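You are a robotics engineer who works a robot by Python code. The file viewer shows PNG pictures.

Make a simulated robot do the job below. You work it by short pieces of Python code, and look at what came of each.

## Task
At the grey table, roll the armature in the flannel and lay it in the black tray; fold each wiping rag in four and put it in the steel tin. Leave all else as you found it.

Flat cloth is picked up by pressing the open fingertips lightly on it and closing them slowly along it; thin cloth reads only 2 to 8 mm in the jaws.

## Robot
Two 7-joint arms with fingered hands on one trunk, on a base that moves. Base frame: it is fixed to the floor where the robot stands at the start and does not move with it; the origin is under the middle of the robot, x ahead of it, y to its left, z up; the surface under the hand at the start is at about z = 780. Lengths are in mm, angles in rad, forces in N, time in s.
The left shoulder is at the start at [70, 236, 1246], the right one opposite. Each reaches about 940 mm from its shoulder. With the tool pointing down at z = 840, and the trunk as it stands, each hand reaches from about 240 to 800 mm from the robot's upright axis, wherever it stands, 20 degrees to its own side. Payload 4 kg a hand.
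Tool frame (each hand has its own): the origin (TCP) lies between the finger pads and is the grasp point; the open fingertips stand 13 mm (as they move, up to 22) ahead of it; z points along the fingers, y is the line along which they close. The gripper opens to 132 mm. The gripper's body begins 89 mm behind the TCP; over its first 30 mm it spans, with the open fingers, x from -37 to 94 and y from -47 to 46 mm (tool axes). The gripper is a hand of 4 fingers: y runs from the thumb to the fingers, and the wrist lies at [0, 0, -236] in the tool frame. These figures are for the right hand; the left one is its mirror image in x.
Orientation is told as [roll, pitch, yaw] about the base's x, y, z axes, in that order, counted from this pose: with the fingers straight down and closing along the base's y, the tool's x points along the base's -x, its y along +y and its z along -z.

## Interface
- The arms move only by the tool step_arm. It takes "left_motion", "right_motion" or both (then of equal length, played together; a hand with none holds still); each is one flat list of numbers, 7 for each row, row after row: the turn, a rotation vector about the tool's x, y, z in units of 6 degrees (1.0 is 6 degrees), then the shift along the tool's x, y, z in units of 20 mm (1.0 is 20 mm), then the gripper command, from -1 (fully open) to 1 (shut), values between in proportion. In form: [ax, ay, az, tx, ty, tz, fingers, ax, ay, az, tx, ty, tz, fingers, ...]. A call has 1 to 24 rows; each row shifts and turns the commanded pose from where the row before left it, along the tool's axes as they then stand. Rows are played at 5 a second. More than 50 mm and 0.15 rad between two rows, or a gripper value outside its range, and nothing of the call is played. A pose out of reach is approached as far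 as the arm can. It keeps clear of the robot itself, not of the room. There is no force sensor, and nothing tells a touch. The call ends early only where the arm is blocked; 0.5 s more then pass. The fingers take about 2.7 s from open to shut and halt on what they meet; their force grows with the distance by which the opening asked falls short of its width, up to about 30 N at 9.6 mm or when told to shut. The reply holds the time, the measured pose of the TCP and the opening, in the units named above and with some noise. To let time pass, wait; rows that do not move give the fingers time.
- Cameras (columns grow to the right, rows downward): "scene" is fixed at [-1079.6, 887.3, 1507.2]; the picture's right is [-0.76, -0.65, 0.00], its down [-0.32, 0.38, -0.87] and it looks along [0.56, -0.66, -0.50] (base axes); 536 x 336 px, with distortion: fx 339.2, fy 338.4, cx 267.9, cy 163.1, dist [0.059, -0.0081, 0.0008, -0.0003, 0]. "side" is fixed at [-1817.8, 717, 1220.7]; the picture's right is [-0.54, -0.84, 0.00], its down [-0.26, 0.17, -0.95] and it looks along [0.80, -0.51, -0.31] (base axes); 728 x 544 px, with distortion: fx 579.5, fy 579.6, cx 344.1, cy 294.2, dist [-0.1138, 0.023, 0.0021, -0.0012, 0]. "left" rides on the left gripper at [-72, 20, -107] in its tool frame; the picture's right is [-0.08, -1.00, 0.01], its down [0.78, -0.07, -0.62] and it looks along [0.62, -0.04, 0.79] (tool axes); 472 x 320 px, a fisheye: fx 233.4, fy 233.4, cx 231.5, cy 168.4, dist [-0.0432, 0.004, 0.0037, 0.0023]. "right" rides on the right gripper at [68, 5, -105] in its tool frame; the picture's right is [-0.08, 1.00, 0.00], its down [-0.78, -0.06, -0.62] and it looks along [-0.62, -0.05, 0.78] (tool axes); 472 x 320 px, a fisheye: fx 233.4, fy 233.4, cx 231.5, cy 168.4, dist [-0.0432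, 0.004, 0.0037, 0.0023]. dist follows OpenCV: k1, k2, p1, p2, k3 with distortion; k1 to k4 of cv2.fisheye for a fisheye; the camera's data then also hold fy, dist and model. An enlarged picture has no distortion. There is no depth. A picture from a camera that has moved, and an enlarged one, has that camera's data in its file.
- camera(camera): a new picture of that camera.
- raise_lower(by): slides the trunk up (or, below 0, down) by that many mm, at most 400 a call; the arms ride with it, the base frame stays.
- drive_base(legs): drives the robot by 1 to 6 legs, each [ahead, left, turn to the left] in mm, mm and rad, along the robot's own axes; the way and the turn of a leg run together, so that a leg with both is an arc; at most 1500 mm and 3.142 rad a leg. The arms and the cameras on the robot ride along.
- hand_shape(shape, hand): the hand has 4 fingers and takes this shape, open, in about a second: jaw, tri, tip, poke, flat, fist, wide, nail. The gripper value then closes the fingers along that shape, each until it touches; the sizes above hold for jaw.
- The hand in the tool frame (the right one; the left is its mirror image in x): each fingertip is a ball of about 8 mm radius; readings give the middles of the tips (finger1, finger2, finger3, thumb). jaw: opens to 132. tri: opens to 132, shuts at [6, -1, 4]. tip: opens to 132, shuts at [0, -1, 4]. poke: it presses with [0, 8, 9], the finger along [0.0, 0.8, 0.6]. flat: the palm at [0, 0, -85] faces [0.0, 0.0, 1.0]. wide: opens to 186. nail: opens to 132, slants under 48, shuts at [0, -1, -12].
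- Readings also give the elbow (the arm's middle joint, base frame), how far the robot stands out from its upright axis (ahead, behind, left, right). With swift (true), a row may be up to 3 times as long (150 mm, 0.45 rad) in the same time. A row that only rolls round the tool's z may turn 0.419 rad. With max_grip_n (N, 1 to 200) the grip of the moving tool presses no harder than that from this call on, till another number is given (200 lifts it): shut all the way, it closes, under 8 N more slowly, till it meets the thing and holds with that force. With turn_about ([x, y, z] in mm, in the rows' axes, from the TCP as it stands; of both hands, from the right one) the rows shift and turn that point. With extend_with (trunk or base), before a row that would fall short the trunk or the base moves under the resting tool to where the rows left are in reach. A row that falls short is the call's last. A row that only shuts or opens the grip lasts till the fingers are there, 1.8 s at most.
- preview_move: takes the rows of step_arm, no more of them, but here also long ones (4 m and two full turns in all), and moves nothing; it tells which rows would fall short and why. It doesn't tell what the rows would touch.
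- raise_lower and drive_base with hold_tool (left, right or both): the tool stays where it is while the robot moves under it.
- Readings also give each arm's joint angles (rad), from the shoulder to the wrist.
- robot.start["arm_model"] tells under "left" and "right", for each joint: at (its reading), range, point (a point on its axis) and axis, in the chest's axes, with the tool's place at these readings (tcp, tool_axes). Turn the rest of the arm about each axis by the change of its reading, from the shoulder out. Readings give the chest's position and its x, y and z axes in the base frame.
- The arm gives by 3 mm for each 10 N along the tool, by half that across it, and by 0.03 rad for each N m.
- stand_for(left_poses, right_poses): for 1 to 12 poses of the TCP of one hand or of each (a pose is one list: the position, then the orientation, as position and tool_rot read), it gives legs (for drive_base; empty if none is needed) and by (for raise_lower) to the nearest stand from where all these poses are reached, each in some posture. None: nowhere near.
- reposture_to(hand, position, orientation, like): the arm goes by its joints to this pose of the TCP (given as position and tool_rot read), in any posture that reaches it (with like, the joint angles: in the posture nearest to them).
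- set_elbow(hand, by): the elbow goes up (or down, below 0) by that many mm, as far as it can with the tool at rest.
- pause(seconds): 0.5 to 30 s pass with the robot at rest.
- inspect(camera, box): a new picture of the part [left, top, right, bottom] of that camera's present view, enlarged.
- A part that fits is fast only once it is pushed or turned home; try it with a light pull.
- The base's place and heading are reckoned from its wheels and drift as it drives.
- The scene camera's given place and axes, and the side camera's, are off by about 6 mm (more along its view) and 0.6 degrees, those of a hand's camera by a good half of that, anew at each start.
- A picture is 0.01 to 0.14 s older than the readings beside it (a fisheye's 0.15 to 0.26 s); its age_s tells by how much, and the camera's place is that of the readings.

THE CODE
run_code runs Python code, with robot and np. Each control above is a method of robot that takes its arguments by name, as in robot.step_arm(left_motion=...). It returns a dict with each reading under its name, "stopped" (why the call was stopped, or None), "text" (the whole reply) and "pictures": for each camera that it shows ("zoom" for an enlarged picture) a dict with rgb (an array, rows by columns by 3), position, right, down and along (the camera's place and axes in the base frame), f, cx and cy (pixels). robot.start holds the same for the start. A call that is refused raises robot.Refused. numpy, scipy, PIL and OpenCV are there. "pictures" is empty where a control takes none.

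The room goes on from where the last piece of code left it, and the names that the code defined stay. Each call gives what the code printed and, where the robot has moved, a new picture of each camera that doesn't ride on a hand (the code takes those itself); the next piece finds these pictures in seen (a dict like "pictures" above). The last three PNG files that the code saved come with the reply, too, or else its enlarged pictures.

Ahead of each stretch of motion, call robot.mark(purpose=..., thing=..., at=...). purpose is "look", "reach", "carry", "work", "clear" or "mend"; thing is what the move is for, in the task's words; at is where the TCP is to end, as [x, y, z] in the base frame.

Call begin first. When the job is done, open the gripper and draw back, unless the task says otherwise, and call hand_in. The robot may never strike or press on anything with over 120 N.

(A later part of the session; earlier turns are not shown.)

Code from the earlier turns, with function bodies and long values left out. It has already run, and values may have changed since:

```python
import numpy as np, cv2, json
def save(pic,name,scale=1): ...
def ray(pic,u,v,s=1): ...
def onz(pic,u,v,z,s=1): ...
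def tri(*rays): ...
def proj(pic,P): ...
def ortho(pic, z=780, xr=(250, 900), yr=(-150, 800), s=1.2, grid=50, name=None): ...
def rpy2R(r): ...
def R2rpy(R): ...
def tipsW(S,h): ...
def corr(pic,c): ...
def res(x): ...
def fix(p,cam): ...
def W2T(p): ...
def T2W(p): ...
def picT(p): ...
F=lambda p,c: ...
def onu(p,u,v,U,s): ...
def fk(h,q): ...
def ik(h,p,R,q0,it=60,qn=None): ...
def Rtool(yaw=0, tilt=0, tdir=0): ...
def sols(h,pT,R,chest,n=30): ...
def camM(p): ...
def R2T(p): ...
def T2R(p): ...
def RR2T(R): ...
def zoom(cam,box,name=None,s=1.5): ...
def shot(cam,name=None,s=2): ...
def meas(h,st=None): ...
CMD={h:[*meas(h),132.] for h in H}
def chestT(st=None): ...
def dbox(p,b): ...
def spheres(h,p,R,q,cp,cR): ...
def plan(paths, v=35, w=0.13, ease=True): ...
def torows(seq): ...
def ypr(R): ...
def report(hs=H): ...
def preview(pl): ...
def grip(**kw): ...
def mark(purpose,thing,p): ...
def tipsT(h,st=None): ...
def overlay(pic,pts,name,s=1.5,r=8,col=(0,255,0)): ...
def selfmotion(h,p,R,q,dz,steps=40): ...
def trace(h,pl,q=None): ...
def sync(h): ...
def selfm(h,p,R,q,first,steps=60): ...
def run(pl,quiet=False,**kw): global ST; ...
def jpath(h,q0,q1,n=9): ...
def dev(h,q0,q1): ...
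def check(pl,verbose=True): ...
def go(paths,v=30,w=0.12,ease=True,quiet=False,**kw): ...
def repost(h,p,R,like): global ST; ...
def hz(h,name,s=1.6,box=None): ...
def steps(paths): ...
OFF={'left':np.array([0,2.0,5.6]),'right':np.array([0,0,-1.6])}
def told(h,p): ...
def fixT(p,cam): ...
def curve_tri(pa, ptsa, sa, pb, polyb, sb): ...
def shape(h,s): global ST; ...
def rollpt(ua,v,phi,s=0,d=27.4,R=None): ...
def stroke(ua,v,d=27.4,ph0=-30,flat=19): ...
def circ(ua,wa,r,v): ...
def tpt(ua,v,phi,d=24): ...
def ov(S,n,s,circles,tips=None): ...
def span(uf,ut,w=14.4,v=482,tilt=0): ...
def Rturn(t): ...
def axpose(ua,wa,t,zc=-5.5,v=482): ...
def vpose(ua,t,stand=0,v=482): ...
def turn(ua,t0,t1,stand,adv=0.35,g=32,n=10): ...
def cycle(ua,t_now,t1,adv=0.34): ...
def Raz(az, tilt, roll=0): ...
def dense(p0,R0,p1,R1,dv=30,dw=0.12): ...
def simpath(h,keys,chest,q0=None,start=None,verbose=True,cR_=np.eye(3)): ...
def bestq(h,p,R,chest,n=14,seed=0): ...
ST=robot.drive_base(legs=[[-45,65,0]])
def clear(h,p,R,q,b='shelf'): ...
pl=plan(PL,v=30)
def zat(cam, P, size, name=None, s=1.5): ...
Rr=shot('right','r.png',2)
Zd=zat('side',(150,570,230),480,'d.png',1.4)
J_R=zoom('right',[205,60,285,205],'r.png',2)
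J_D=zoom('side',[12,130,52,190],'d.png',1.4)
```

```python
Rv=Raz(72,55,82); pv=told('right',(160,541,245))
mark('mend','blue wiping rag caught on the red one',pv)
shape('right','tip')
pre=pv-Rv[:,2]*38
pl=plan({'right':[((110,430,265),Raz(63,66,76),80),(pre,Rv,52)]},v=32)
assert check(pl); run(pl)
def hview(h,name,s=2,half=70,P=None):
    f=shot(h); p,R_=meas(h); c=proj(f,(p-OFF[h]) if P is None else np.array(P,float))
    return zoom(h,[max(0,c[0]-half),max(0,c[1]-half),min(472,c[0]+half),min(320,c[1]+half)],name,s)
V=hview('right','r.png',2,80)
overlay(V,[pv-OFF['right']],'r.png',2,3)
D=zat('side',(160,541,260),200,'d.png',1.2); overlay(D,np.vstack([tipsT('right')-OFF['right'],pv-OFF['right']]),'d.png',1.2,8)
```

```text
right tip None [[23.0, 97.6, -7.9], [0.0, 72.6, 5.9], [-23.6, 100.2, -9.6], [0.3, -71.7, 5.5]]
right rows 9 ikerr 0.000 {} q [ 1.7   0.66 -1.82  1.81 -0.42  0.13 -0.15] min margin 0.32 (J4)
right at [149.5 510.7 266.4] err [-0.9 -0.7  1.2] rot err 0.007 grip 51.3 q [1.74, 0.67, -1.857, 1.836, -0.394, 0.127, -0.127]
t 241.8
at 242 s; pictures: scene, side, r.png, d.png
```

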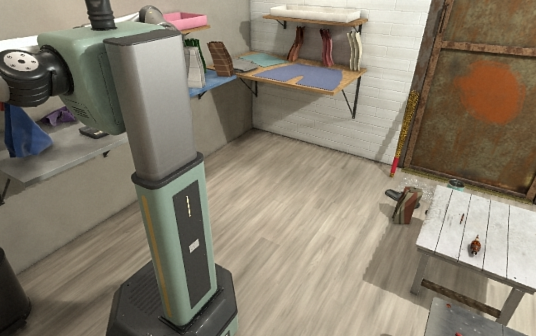

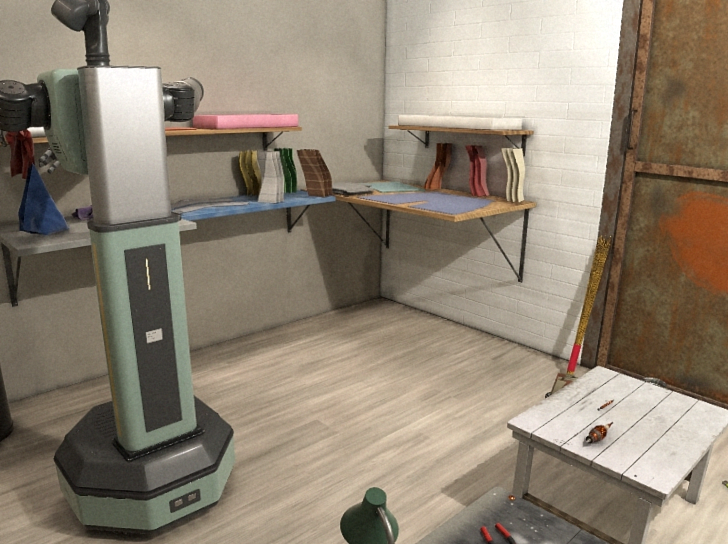

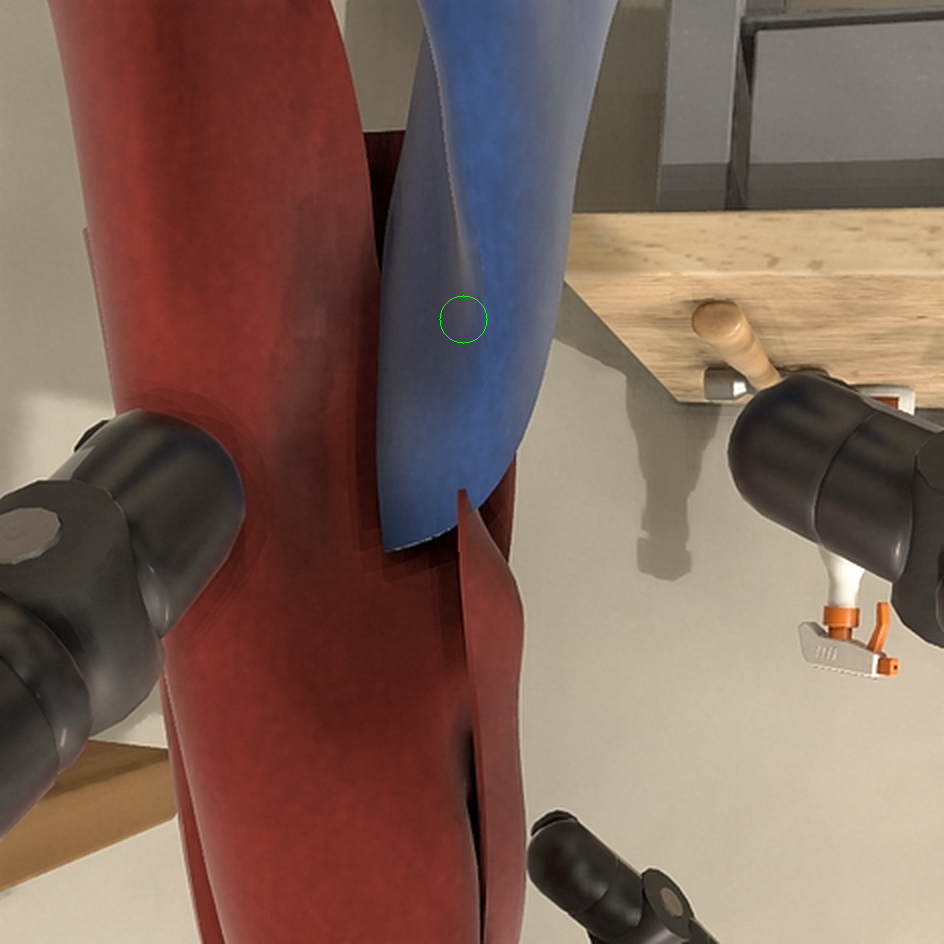

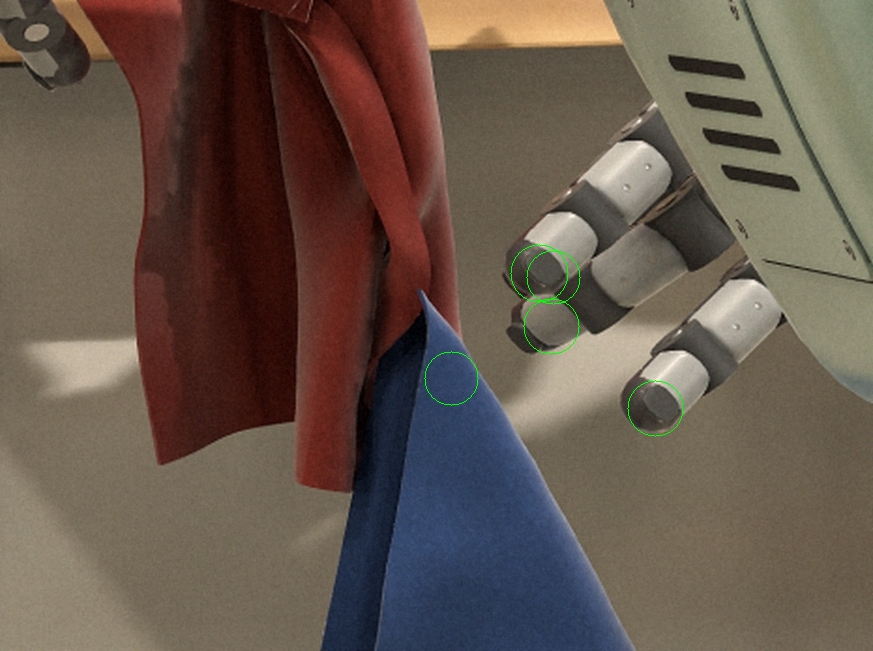

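```python
pv=told('right',(160,538,246))
pl=plan({'right':[(pv-Rv[:,2]*16,Rv,30,12),(pv,Rv,28,8)]},v=12)
assert check(pl); run(pl)
V0=hview('right','r0.png',1.5,70)
pl=steps({'right':[(None,None,g) for g in (18,8,0,0)]}); run(pl,max_grip_n=16); print(ST['right_fingertips'])
V=hview('right','r.png',1.5,70)
D=zat('side',(160,541,260),200,'d.png',1.2)
```

```text
right rows 6 ikerr 0.000 {} q [ 1.69  0.57 -1.87  1.74 -0.37  0.11 -0.14] min margin 0.70 (J3)
right at [159.6 537.7 244.9] err [-0.4 -0.3  0.5] rot err 0.006 grip 27.3 q [1.689, 0.586, -1.855, 1.763, -0.37, 0.101, -0.141]
t 243.6
right at [159.5 537.5 245. ] err [-0.5 -0.5  0.6] rot err 0.006 grip 7.8 q [1.689, 0.586, -1.855, 1.765, -0.37, 0.101, -0.141]
t 247.0
[[22.4, 85.3, 0.2], [0.1, 6.1, 2.5], [-22.9, 85.4, 0.6], [-0.1, -11.2, 2.0]]
at 250 s; pictures: scene, side, r0.png, r.png, d.png
```

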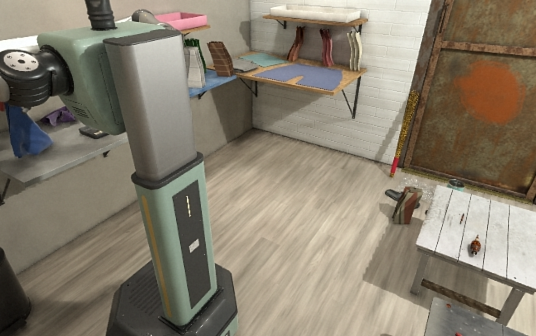

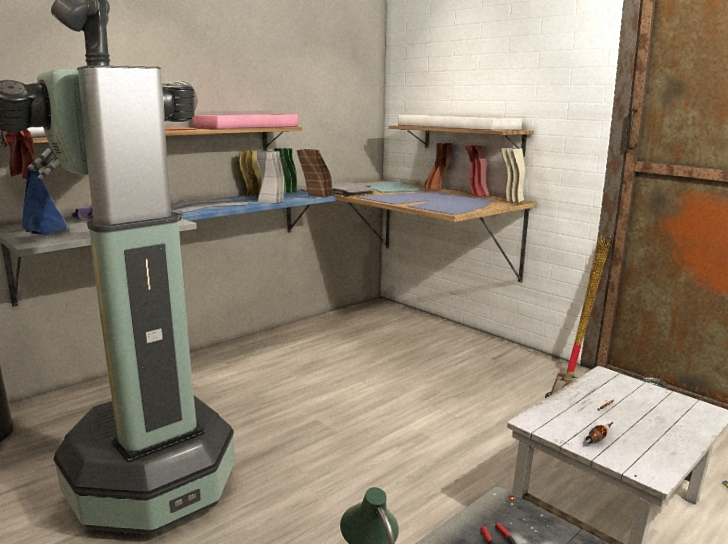

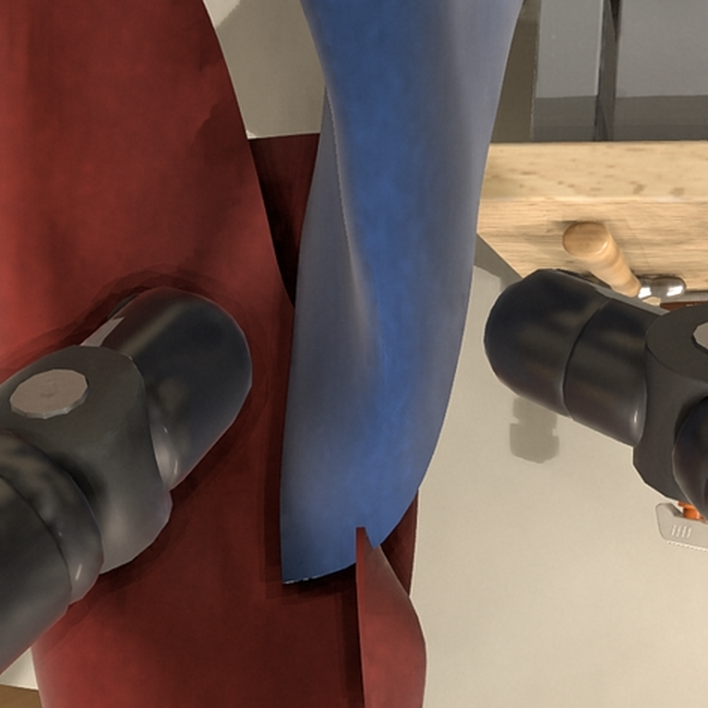

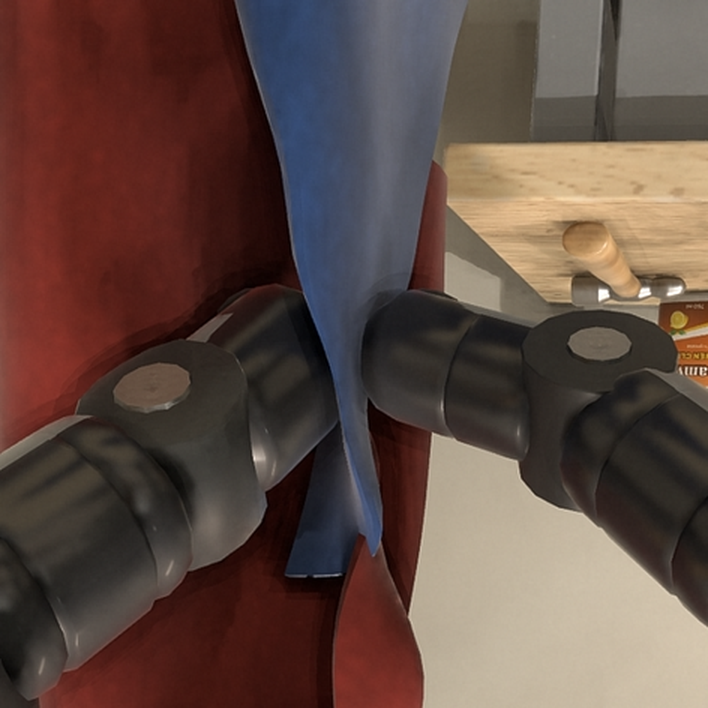

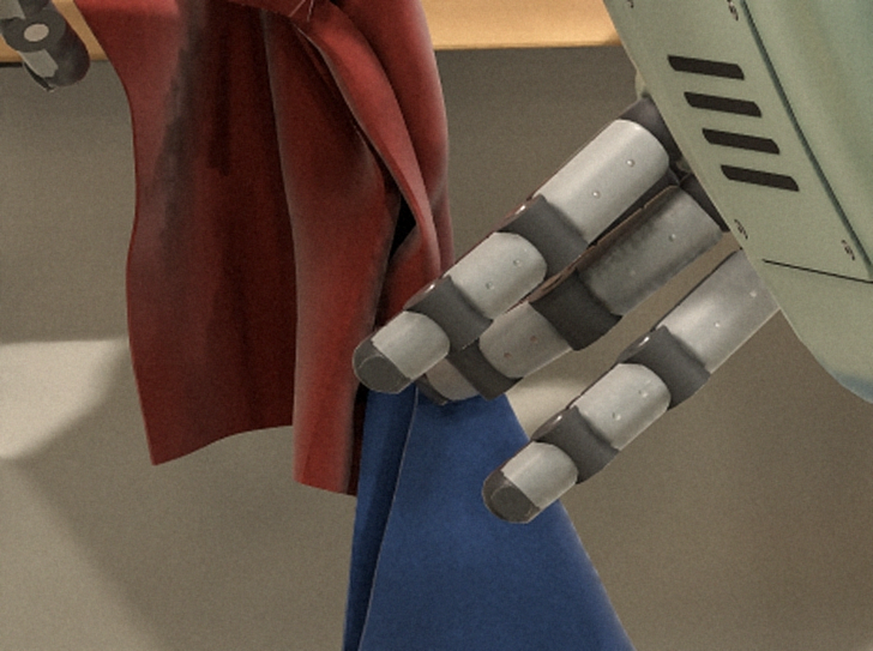

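```python
mark('mend','blue wiping rag caught on the red one',(135,455,270))
pl=plan({'right':[((135,455,270),Raz(68,55,82),None)],'left':[((175,605,390),None,None)]},v=14)
assert check(pl); run(pl); print(ST['right_fingertips'],ST['left_fingertips'])
V=shot('right','r.png',2)
D=zat('side',(160,541,220),480,'d.png',1.2)
```

```text
left rows 8 ikerr 0.000 {} q [ 2.12  1.13 -1.97  2.07 -0.52  0.03 -2.17] min margin 0.35 (J4)
right rows 8 ikerr 0.001 {} q [ 1.76  0.83 -1.87  1.95 -0.42  0.1  -0.13] min margin 0.56 (J4)
right at [134.  455.  270.7] err [-1.   0.   0.7] rot err 0.005 grip 7.2 q [1.773, 0.836, -1.881, 1.969, -0.407, 0.094, -0.126]
left at [172.4 605.  390.9] err [-2.6 -0.   0.9] rot err 0.005 grip 6.0 q [2.119, 1.138, -1.955, 2.089, -0.531, 0.017, -2.169]
t 252.7
[[23.3, 79.5, 3.8], [0.1, 6.1, 2.5], [-22.5, 76.9, 3.7], [0.6, -11.2, 2.9]] [[-23.1, 87.8, -0.9], [0.6, 7.1, 3.0], [23.0, 77.7, 4.0], [0.7, -12.1, 2.2]]
at 255 s; pictures: scene, side, r.png, d.png
```

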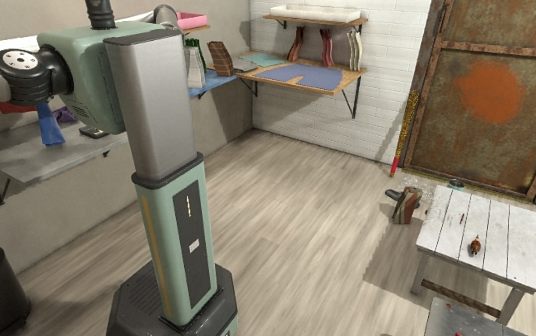

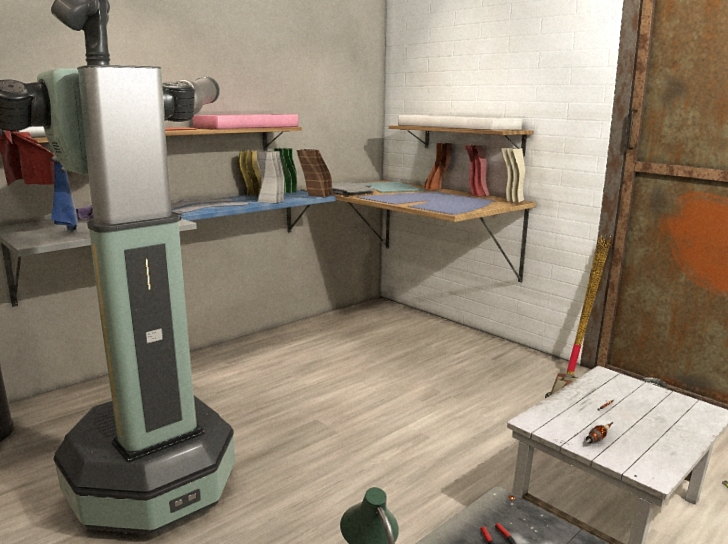

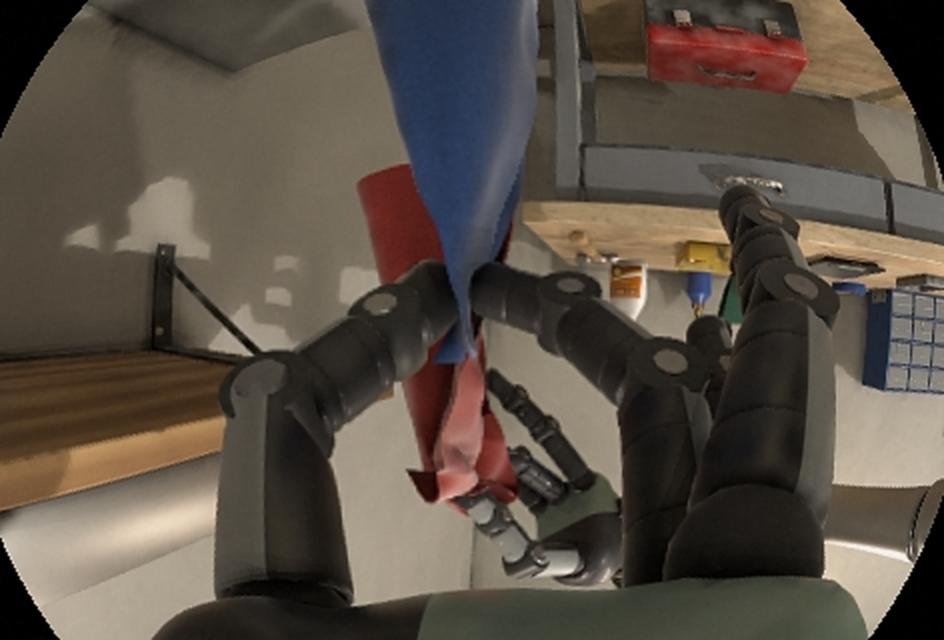

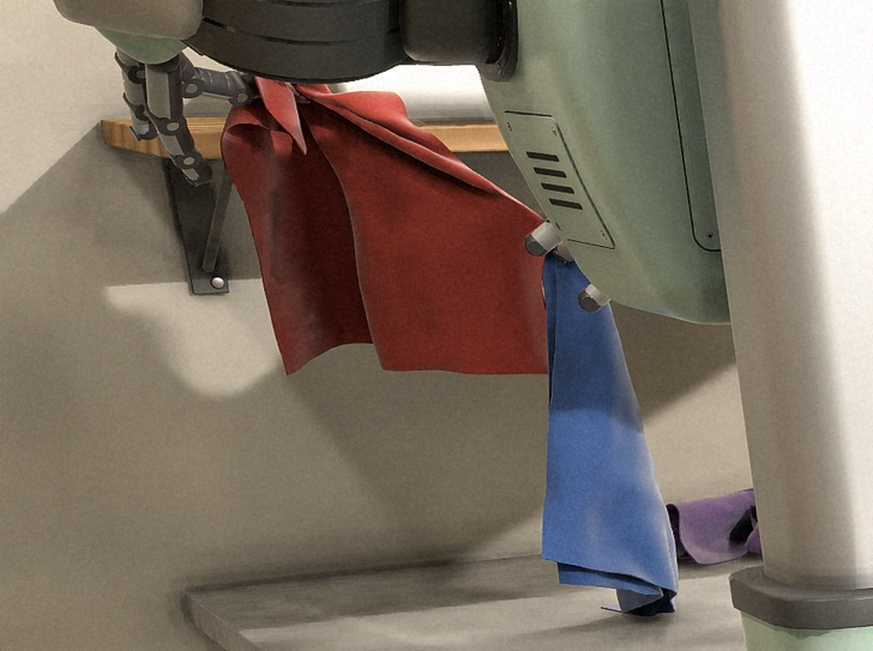

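```python
pl=plan({'right':[((130,440,262),None,None)],'left':[((185,645,408),None,None)]},v=9)
assert check(pl); run(pl); print(ST['right_fingertips'],ST['left_fingertips'])
V=hview('right','r.png',1.6,90)
D=zat('side',(160,541,220),480,'d.png',1.2)
Lf=shot('left','l.png',1.6)
```

```text
left rows 7 ikerr 0.000 {} q [ 2.14  1.18 -1.96  1.99 -0.56  0.14 -2.24] min margin 0.45 (J4)
right rows 7 ikerr 0.000 {} q [ 1.76  0.86 -1.9   1.97 -0.4   0.1  -0.16] min margin 0.54 (J4)
right at [128.8 439.9 263.1] err [-1.2 -0.1  1.1] rot err 0.005 grip 7.2 q [1.763, 0.88, -1.89, 1.988, -0.403, 0.103, -0.159]
left at [183.1 644.  408. ] err [-1.9 -1.   0. ] rot err 0.004 grip 5.4 q [2.143, 1.194, -1.936, 2.018, -0.578, 0.133, -2.229]
t 257.5
[[23.3, 79.5, 3.8], [0.1, 6.1, 2.5], [-22.5, 76.9, 3.7], [0.6, -11.2, 2.9]] [[-23.1, 87.8, -0.9], [-1.0, 6.2, 3.2], [23.0, 77.7, 4.0], [-0.3, -11.6, 2.8]]
at 260 s; pictures: scene, side, r.png, d.png, l.png
```

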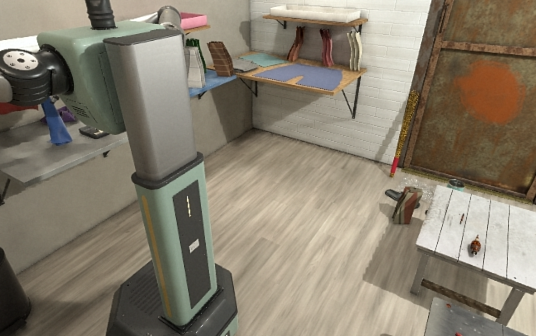

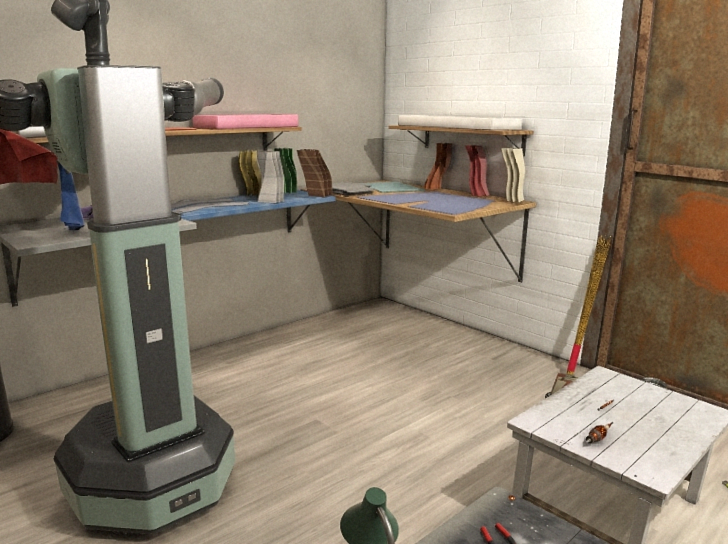

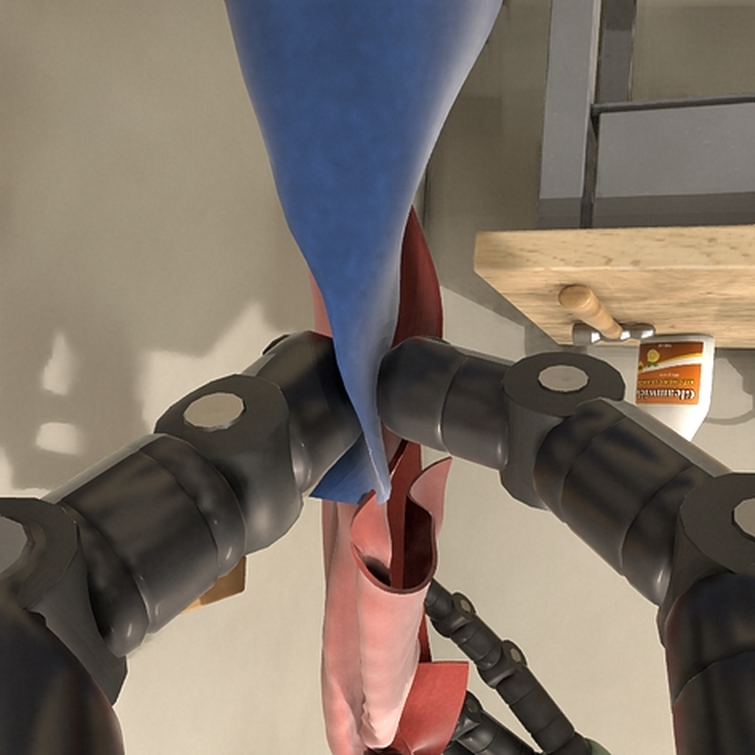

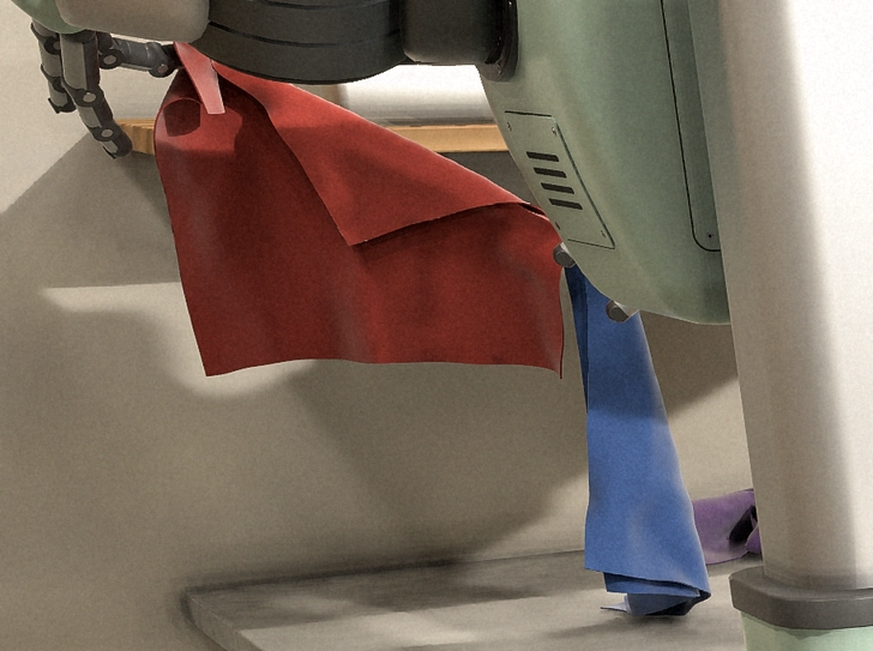

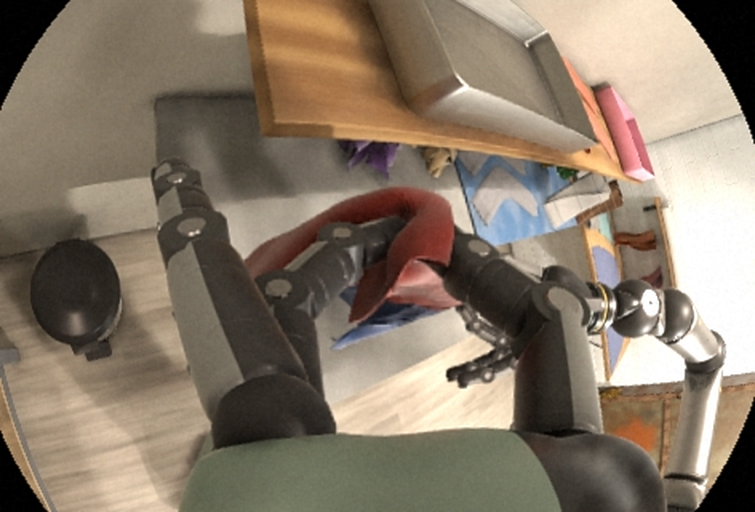

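```python
pl=plan({'right':[((124,412,234),None,None)]},v=6)
assert check(pl); run(pl); report(['left']); print(ST['right_fingertips'],ST['left_fingertips'])
V=hview('right','r.png',1.6,90)
D=zat('side',(160,541,220),480,'d.png',1.2)
Lf=shot('left','l.png',1.6)
```

```text
right rows 8 ikerr 0.000 {} q [ 1.72  0.93 -1.93  1.98 -0.36  0.12 -0.24] min margin 0.53 (J4)
right at [123.7 414.5 237.5] err [-0.3  2.5  3.5] rot err 0.008 grip 6.9 q [1.714, 0.946, -1.915, 1.997, -0.37, 0.119, -0.243]
t 262.2
left at [181.6 641.9 406.2] err [-3.4 -3.1 -1.8] rot err 0.008 grip 3.6 q [2.14, 1.19, -1.936, 2.021, -0.578, 0.133, -2.227]
[[23.3, 79.5, 3.8], [0.1, 6.1, 2.5], [-22.5, 76.9, 3.7], [-0.7, -12.0, 2.6]] [[-23.1, 87.8, -0.9], [-0.1, 6.0, 3.9], [23.0, 77.7, 4.0], [-0.1, -12.0, 3.2]]
at 266 s; pictures: scene, side, r.png, d.png, l.png
```

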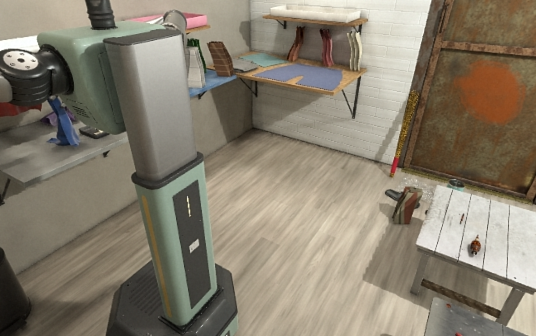

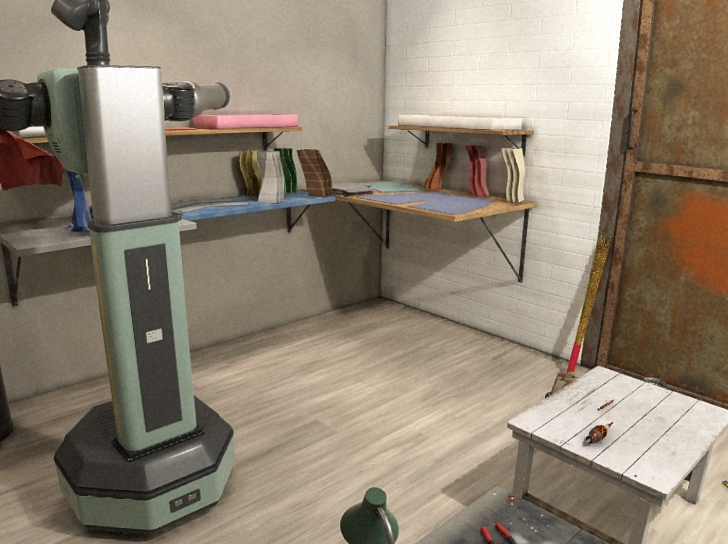

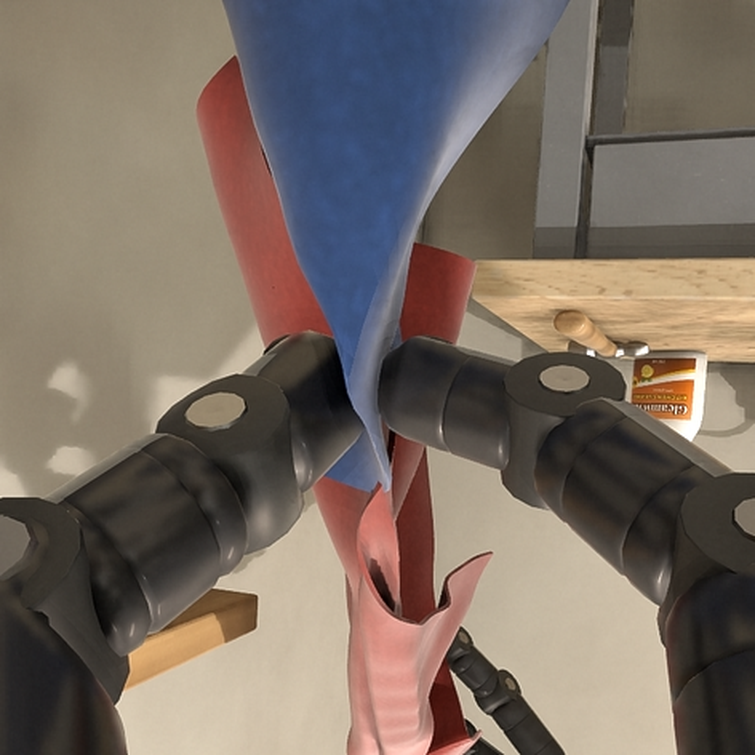

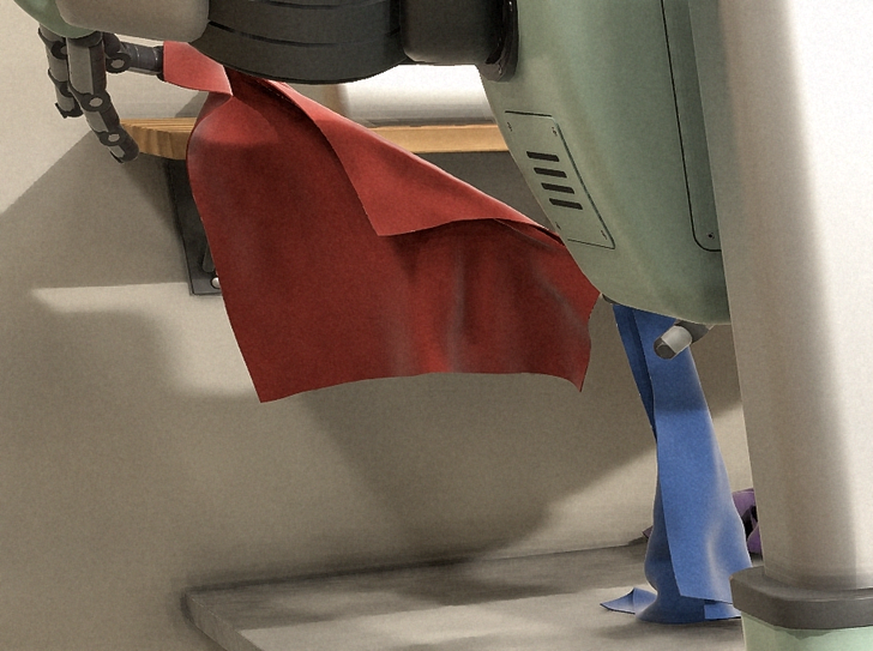

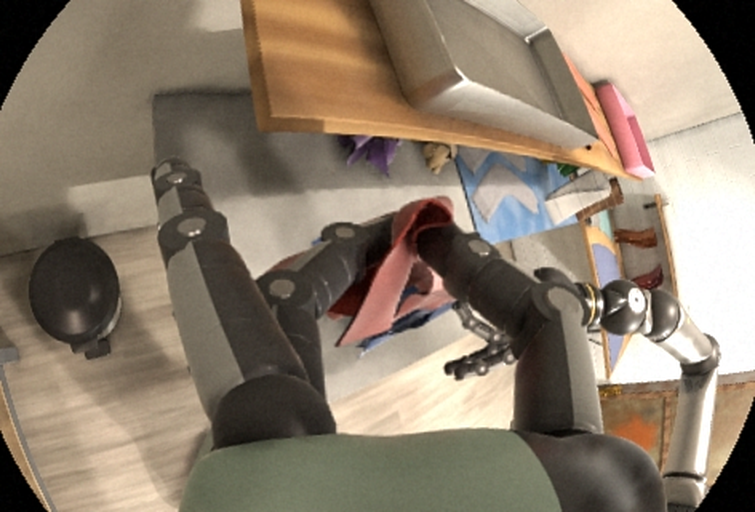

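```python
V=zoom('right',[215,135,265,205],'r.png',2)
Zl=zat('left',(130,425,250),130,'l.png',2)
Zs=zat('scene',(130,425,230),160,'s.png',1.6)
```

```text
at 268 s; pictures: r.png, l.png, s.png
```

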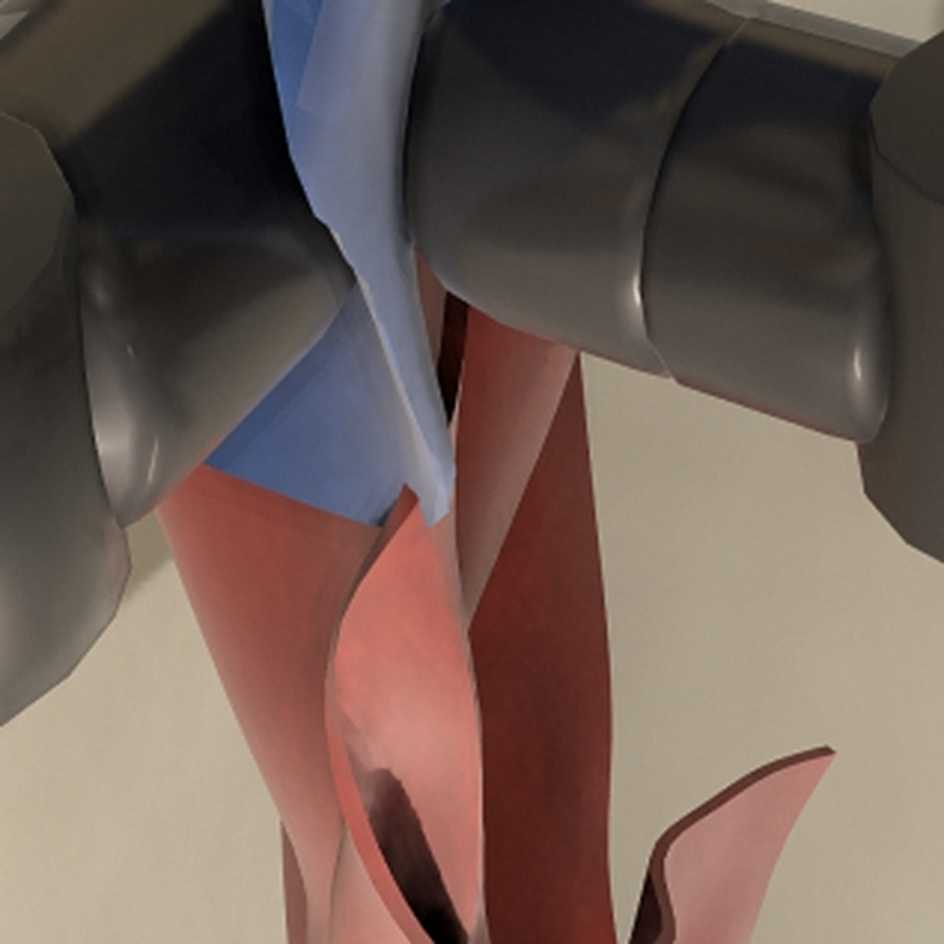

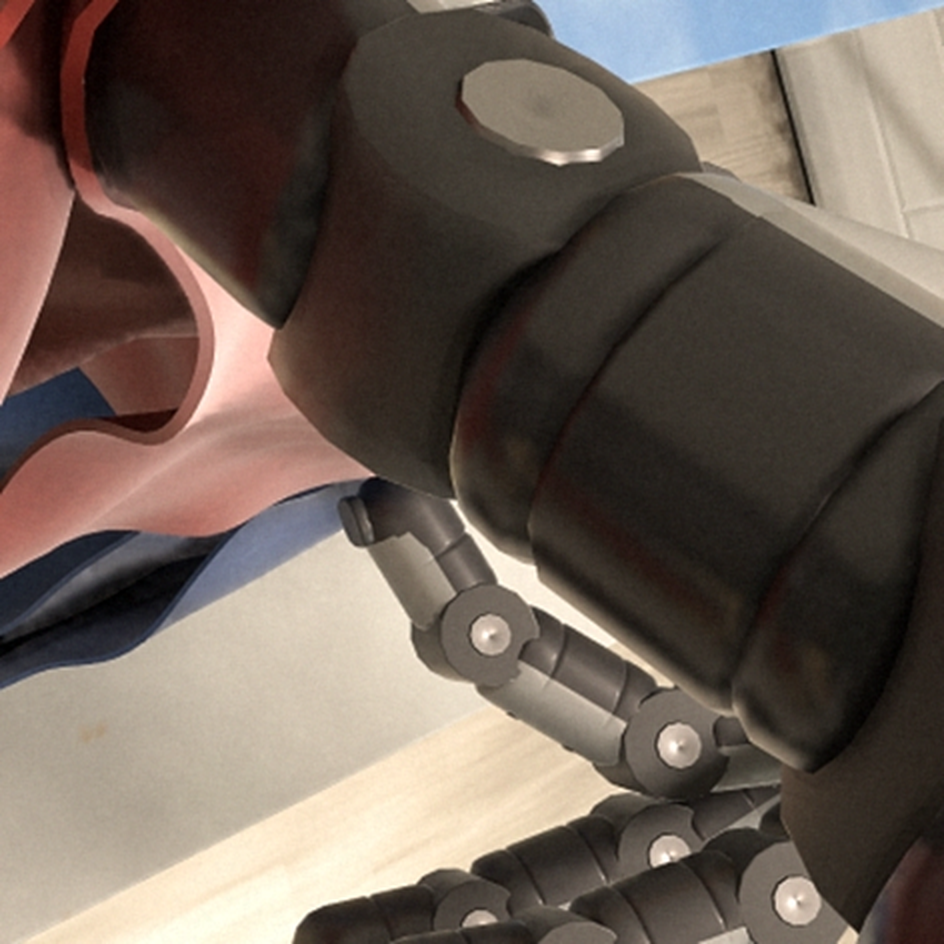

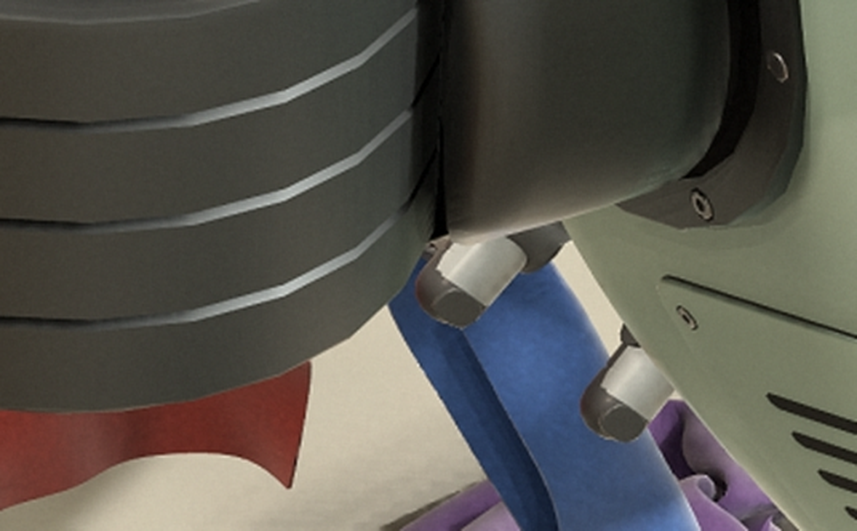

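```python
pl=steps({'left':[(None,None,0)],'right':[(None,None,0)]}); run(pl,max_grip_n=30)
print(ST['right_fingertips'],ST['left_fingertips'])
dirn=CMD['right'][0]-CMD['left'][0]; dirn/=np.linalg.norm(dirn)
def tension():
    return float((meas('left')[0]-CMD['left'][0]-meas('right')[0]+CMD['right'][0])@dirn)
print('give',tension())
for k in range(3):
    p=CMD['right'][0]
    run(steps({'right':[(p+dirn*4,None,None),(p+dirn*8,None,None)]}),quiet=True)
    t_=tension(); print(k,'give %.1f'%t_,ST['left_grip_width'],ST['right_grip_width'],ST['left_fingertips'][1],ST['left_fingertips'][3])
    if t_<3 or t_>18: break
V=hview('right','r.png',1.6,90)
D=zat('side',(160,541,220),480,'d.png',1.2)
Lf=shot('left','l.png',1.6)
```

```text
left at [181.5 641.7 406.1] err [-3.5 -3.3 -1.9] rot err 0.008 grip 3.3 q [2.14, 1.19, -1.936, 2.021, -0.578, 0.133, -2.227]
right at [123.7 414.4 237.4] err [-0.3  2.4  3.4] rot err 0.008 grip 6.3 q [1.714, 0.946, -1.915, 1.997, -0.37, 0.119, -0.243]
t 268.8
[[23.6, 77.7, 2.8], [0.3, 5.4, 2.5], [-23.1, 79.4, 2.3], [-0.8, -10.7, 2.6]] [[-23.5, 89.4, -0.6], [-0.5, 5.1, 3.8], [22.5, 78.6, 2.9], [0.4, -11.2, 2.5]]
give 8.19929958543042
0 give 12.5 3.3 6.6 [-0.5, 5.1, 3.8] [0.4, -11.2, 2.5]
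1 give 16.2 3.0 6.6 [-0.5, 5.1, 3.8] [0.1, -11.6, 3.5]
2 give 20.6 2.7 6.6 [-0.5, 5.1, 3.8] [0.1, -11.6, 3.5]
at 273 s; pictures: scene, side, r.png, d.png, l.png
```

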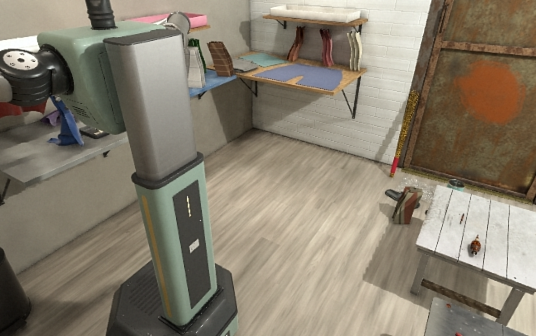

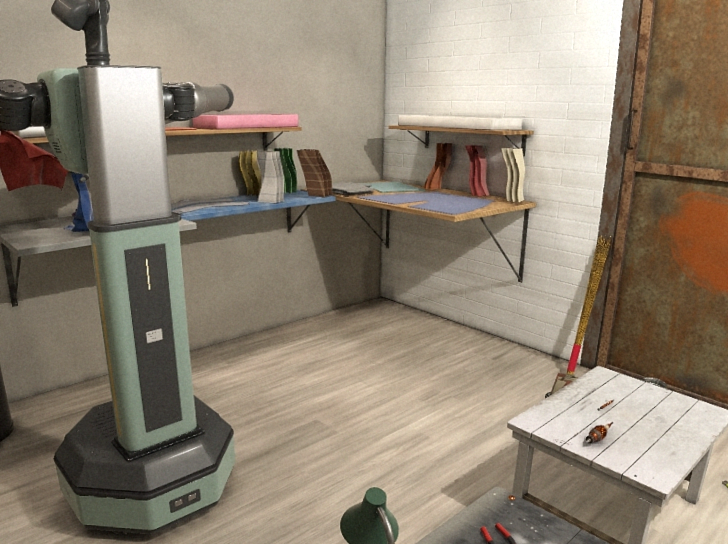

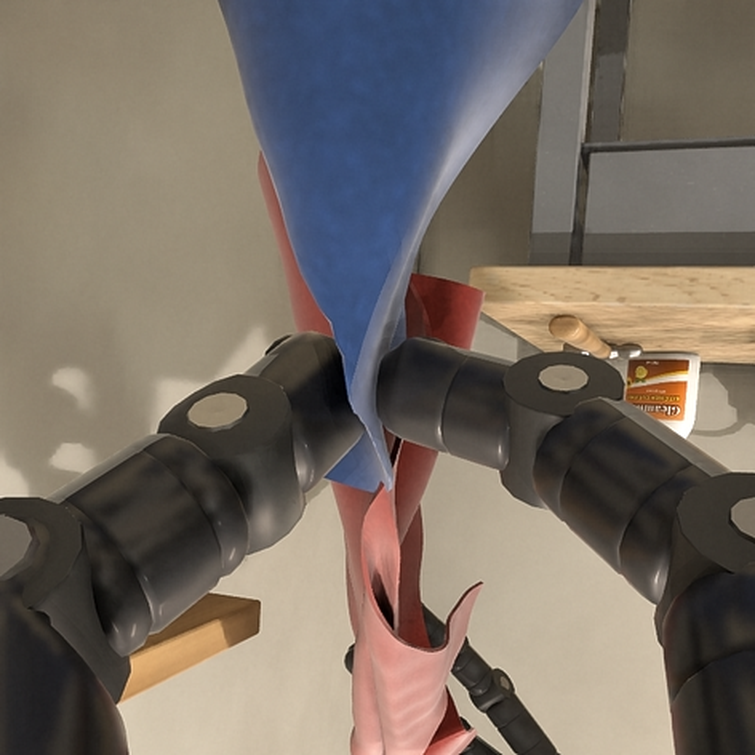

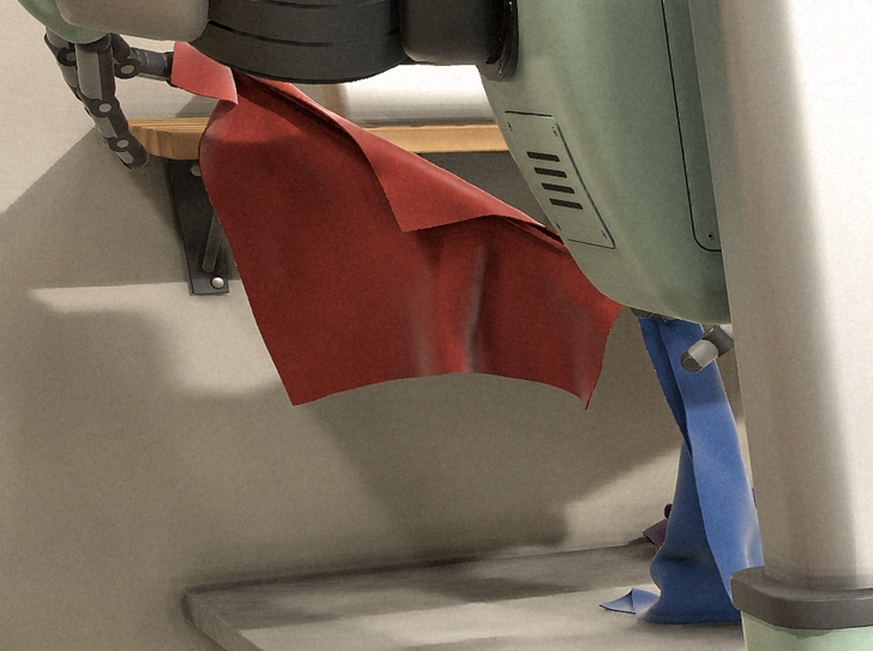

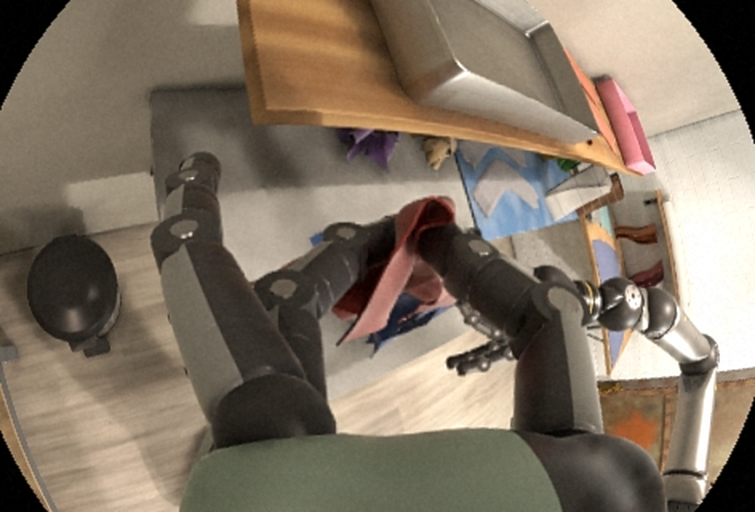

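```python
for k in range(4):
    p=CMD['right'][0]
    run(steps({'right':[(p+dirn*5,None,None)]}),quiet=True)
    t_=tension(); print(k,'give %.1f'%t_,ST['left_grip_width'],ST['right_grip_width'],ST['left_fingertips'][1],ST['left_fingertips'][3],ST['right_fingertips'][1],ST['right_fingertips'][3])
    if t_<10 or t_>27: break
report()
V=zoom('right',[215,135,265,205],'r.png',1.6)
D=zat('side',(160,541,220),480,'d.png',1.2)
Lf=shot('left','l.png',1.6)
```

```text
0 give 23.6 2.4 6.6 [1.4, 4.9, 3.0] [0.7, -13.0, 4.8] [0.3, 5.4, 2.5] [-0.8, -10.7, 2.6]
1 give 18.2 1.5 6.6 [0.1, 4.3, 3.1] [-0.2, -12.4, 3.6] [0.3, 5.4, 2.5] [-0.8, -10.7, 2.6]
2 give 21.0 1.5 6.6 [0.0, 3.2, 2.8] [-0.2, -12.4, 3.6] [0.3, 5.4, 2.5] [-0.8, -10.7, 2.6]
3 give 23.7 1.2 6.6 [0.0, 3.2, 2.8] [-0.2, -12.4, 3.6] [0.3, 5.4, 2.5] [-0.8, -10.7, 2.6]
left at [179.2 636.5 401. ] err [-5.8 -8.5 -7. ] rot err 0.023 grip 1.2 q [2.135, 1.182, -1.939, 2.023, -0.576, 0.133, -2.227]
right at [116.6 385.  217.6] err [1.6 7.5 9.4] rot err 0.018 grip 6.6 q [1.7, 1.018, -1.97, 2.005, -0.323, 0.15, -0.325]
at 277 s; pictures: scene, side, r.png, d.png, l.png
```

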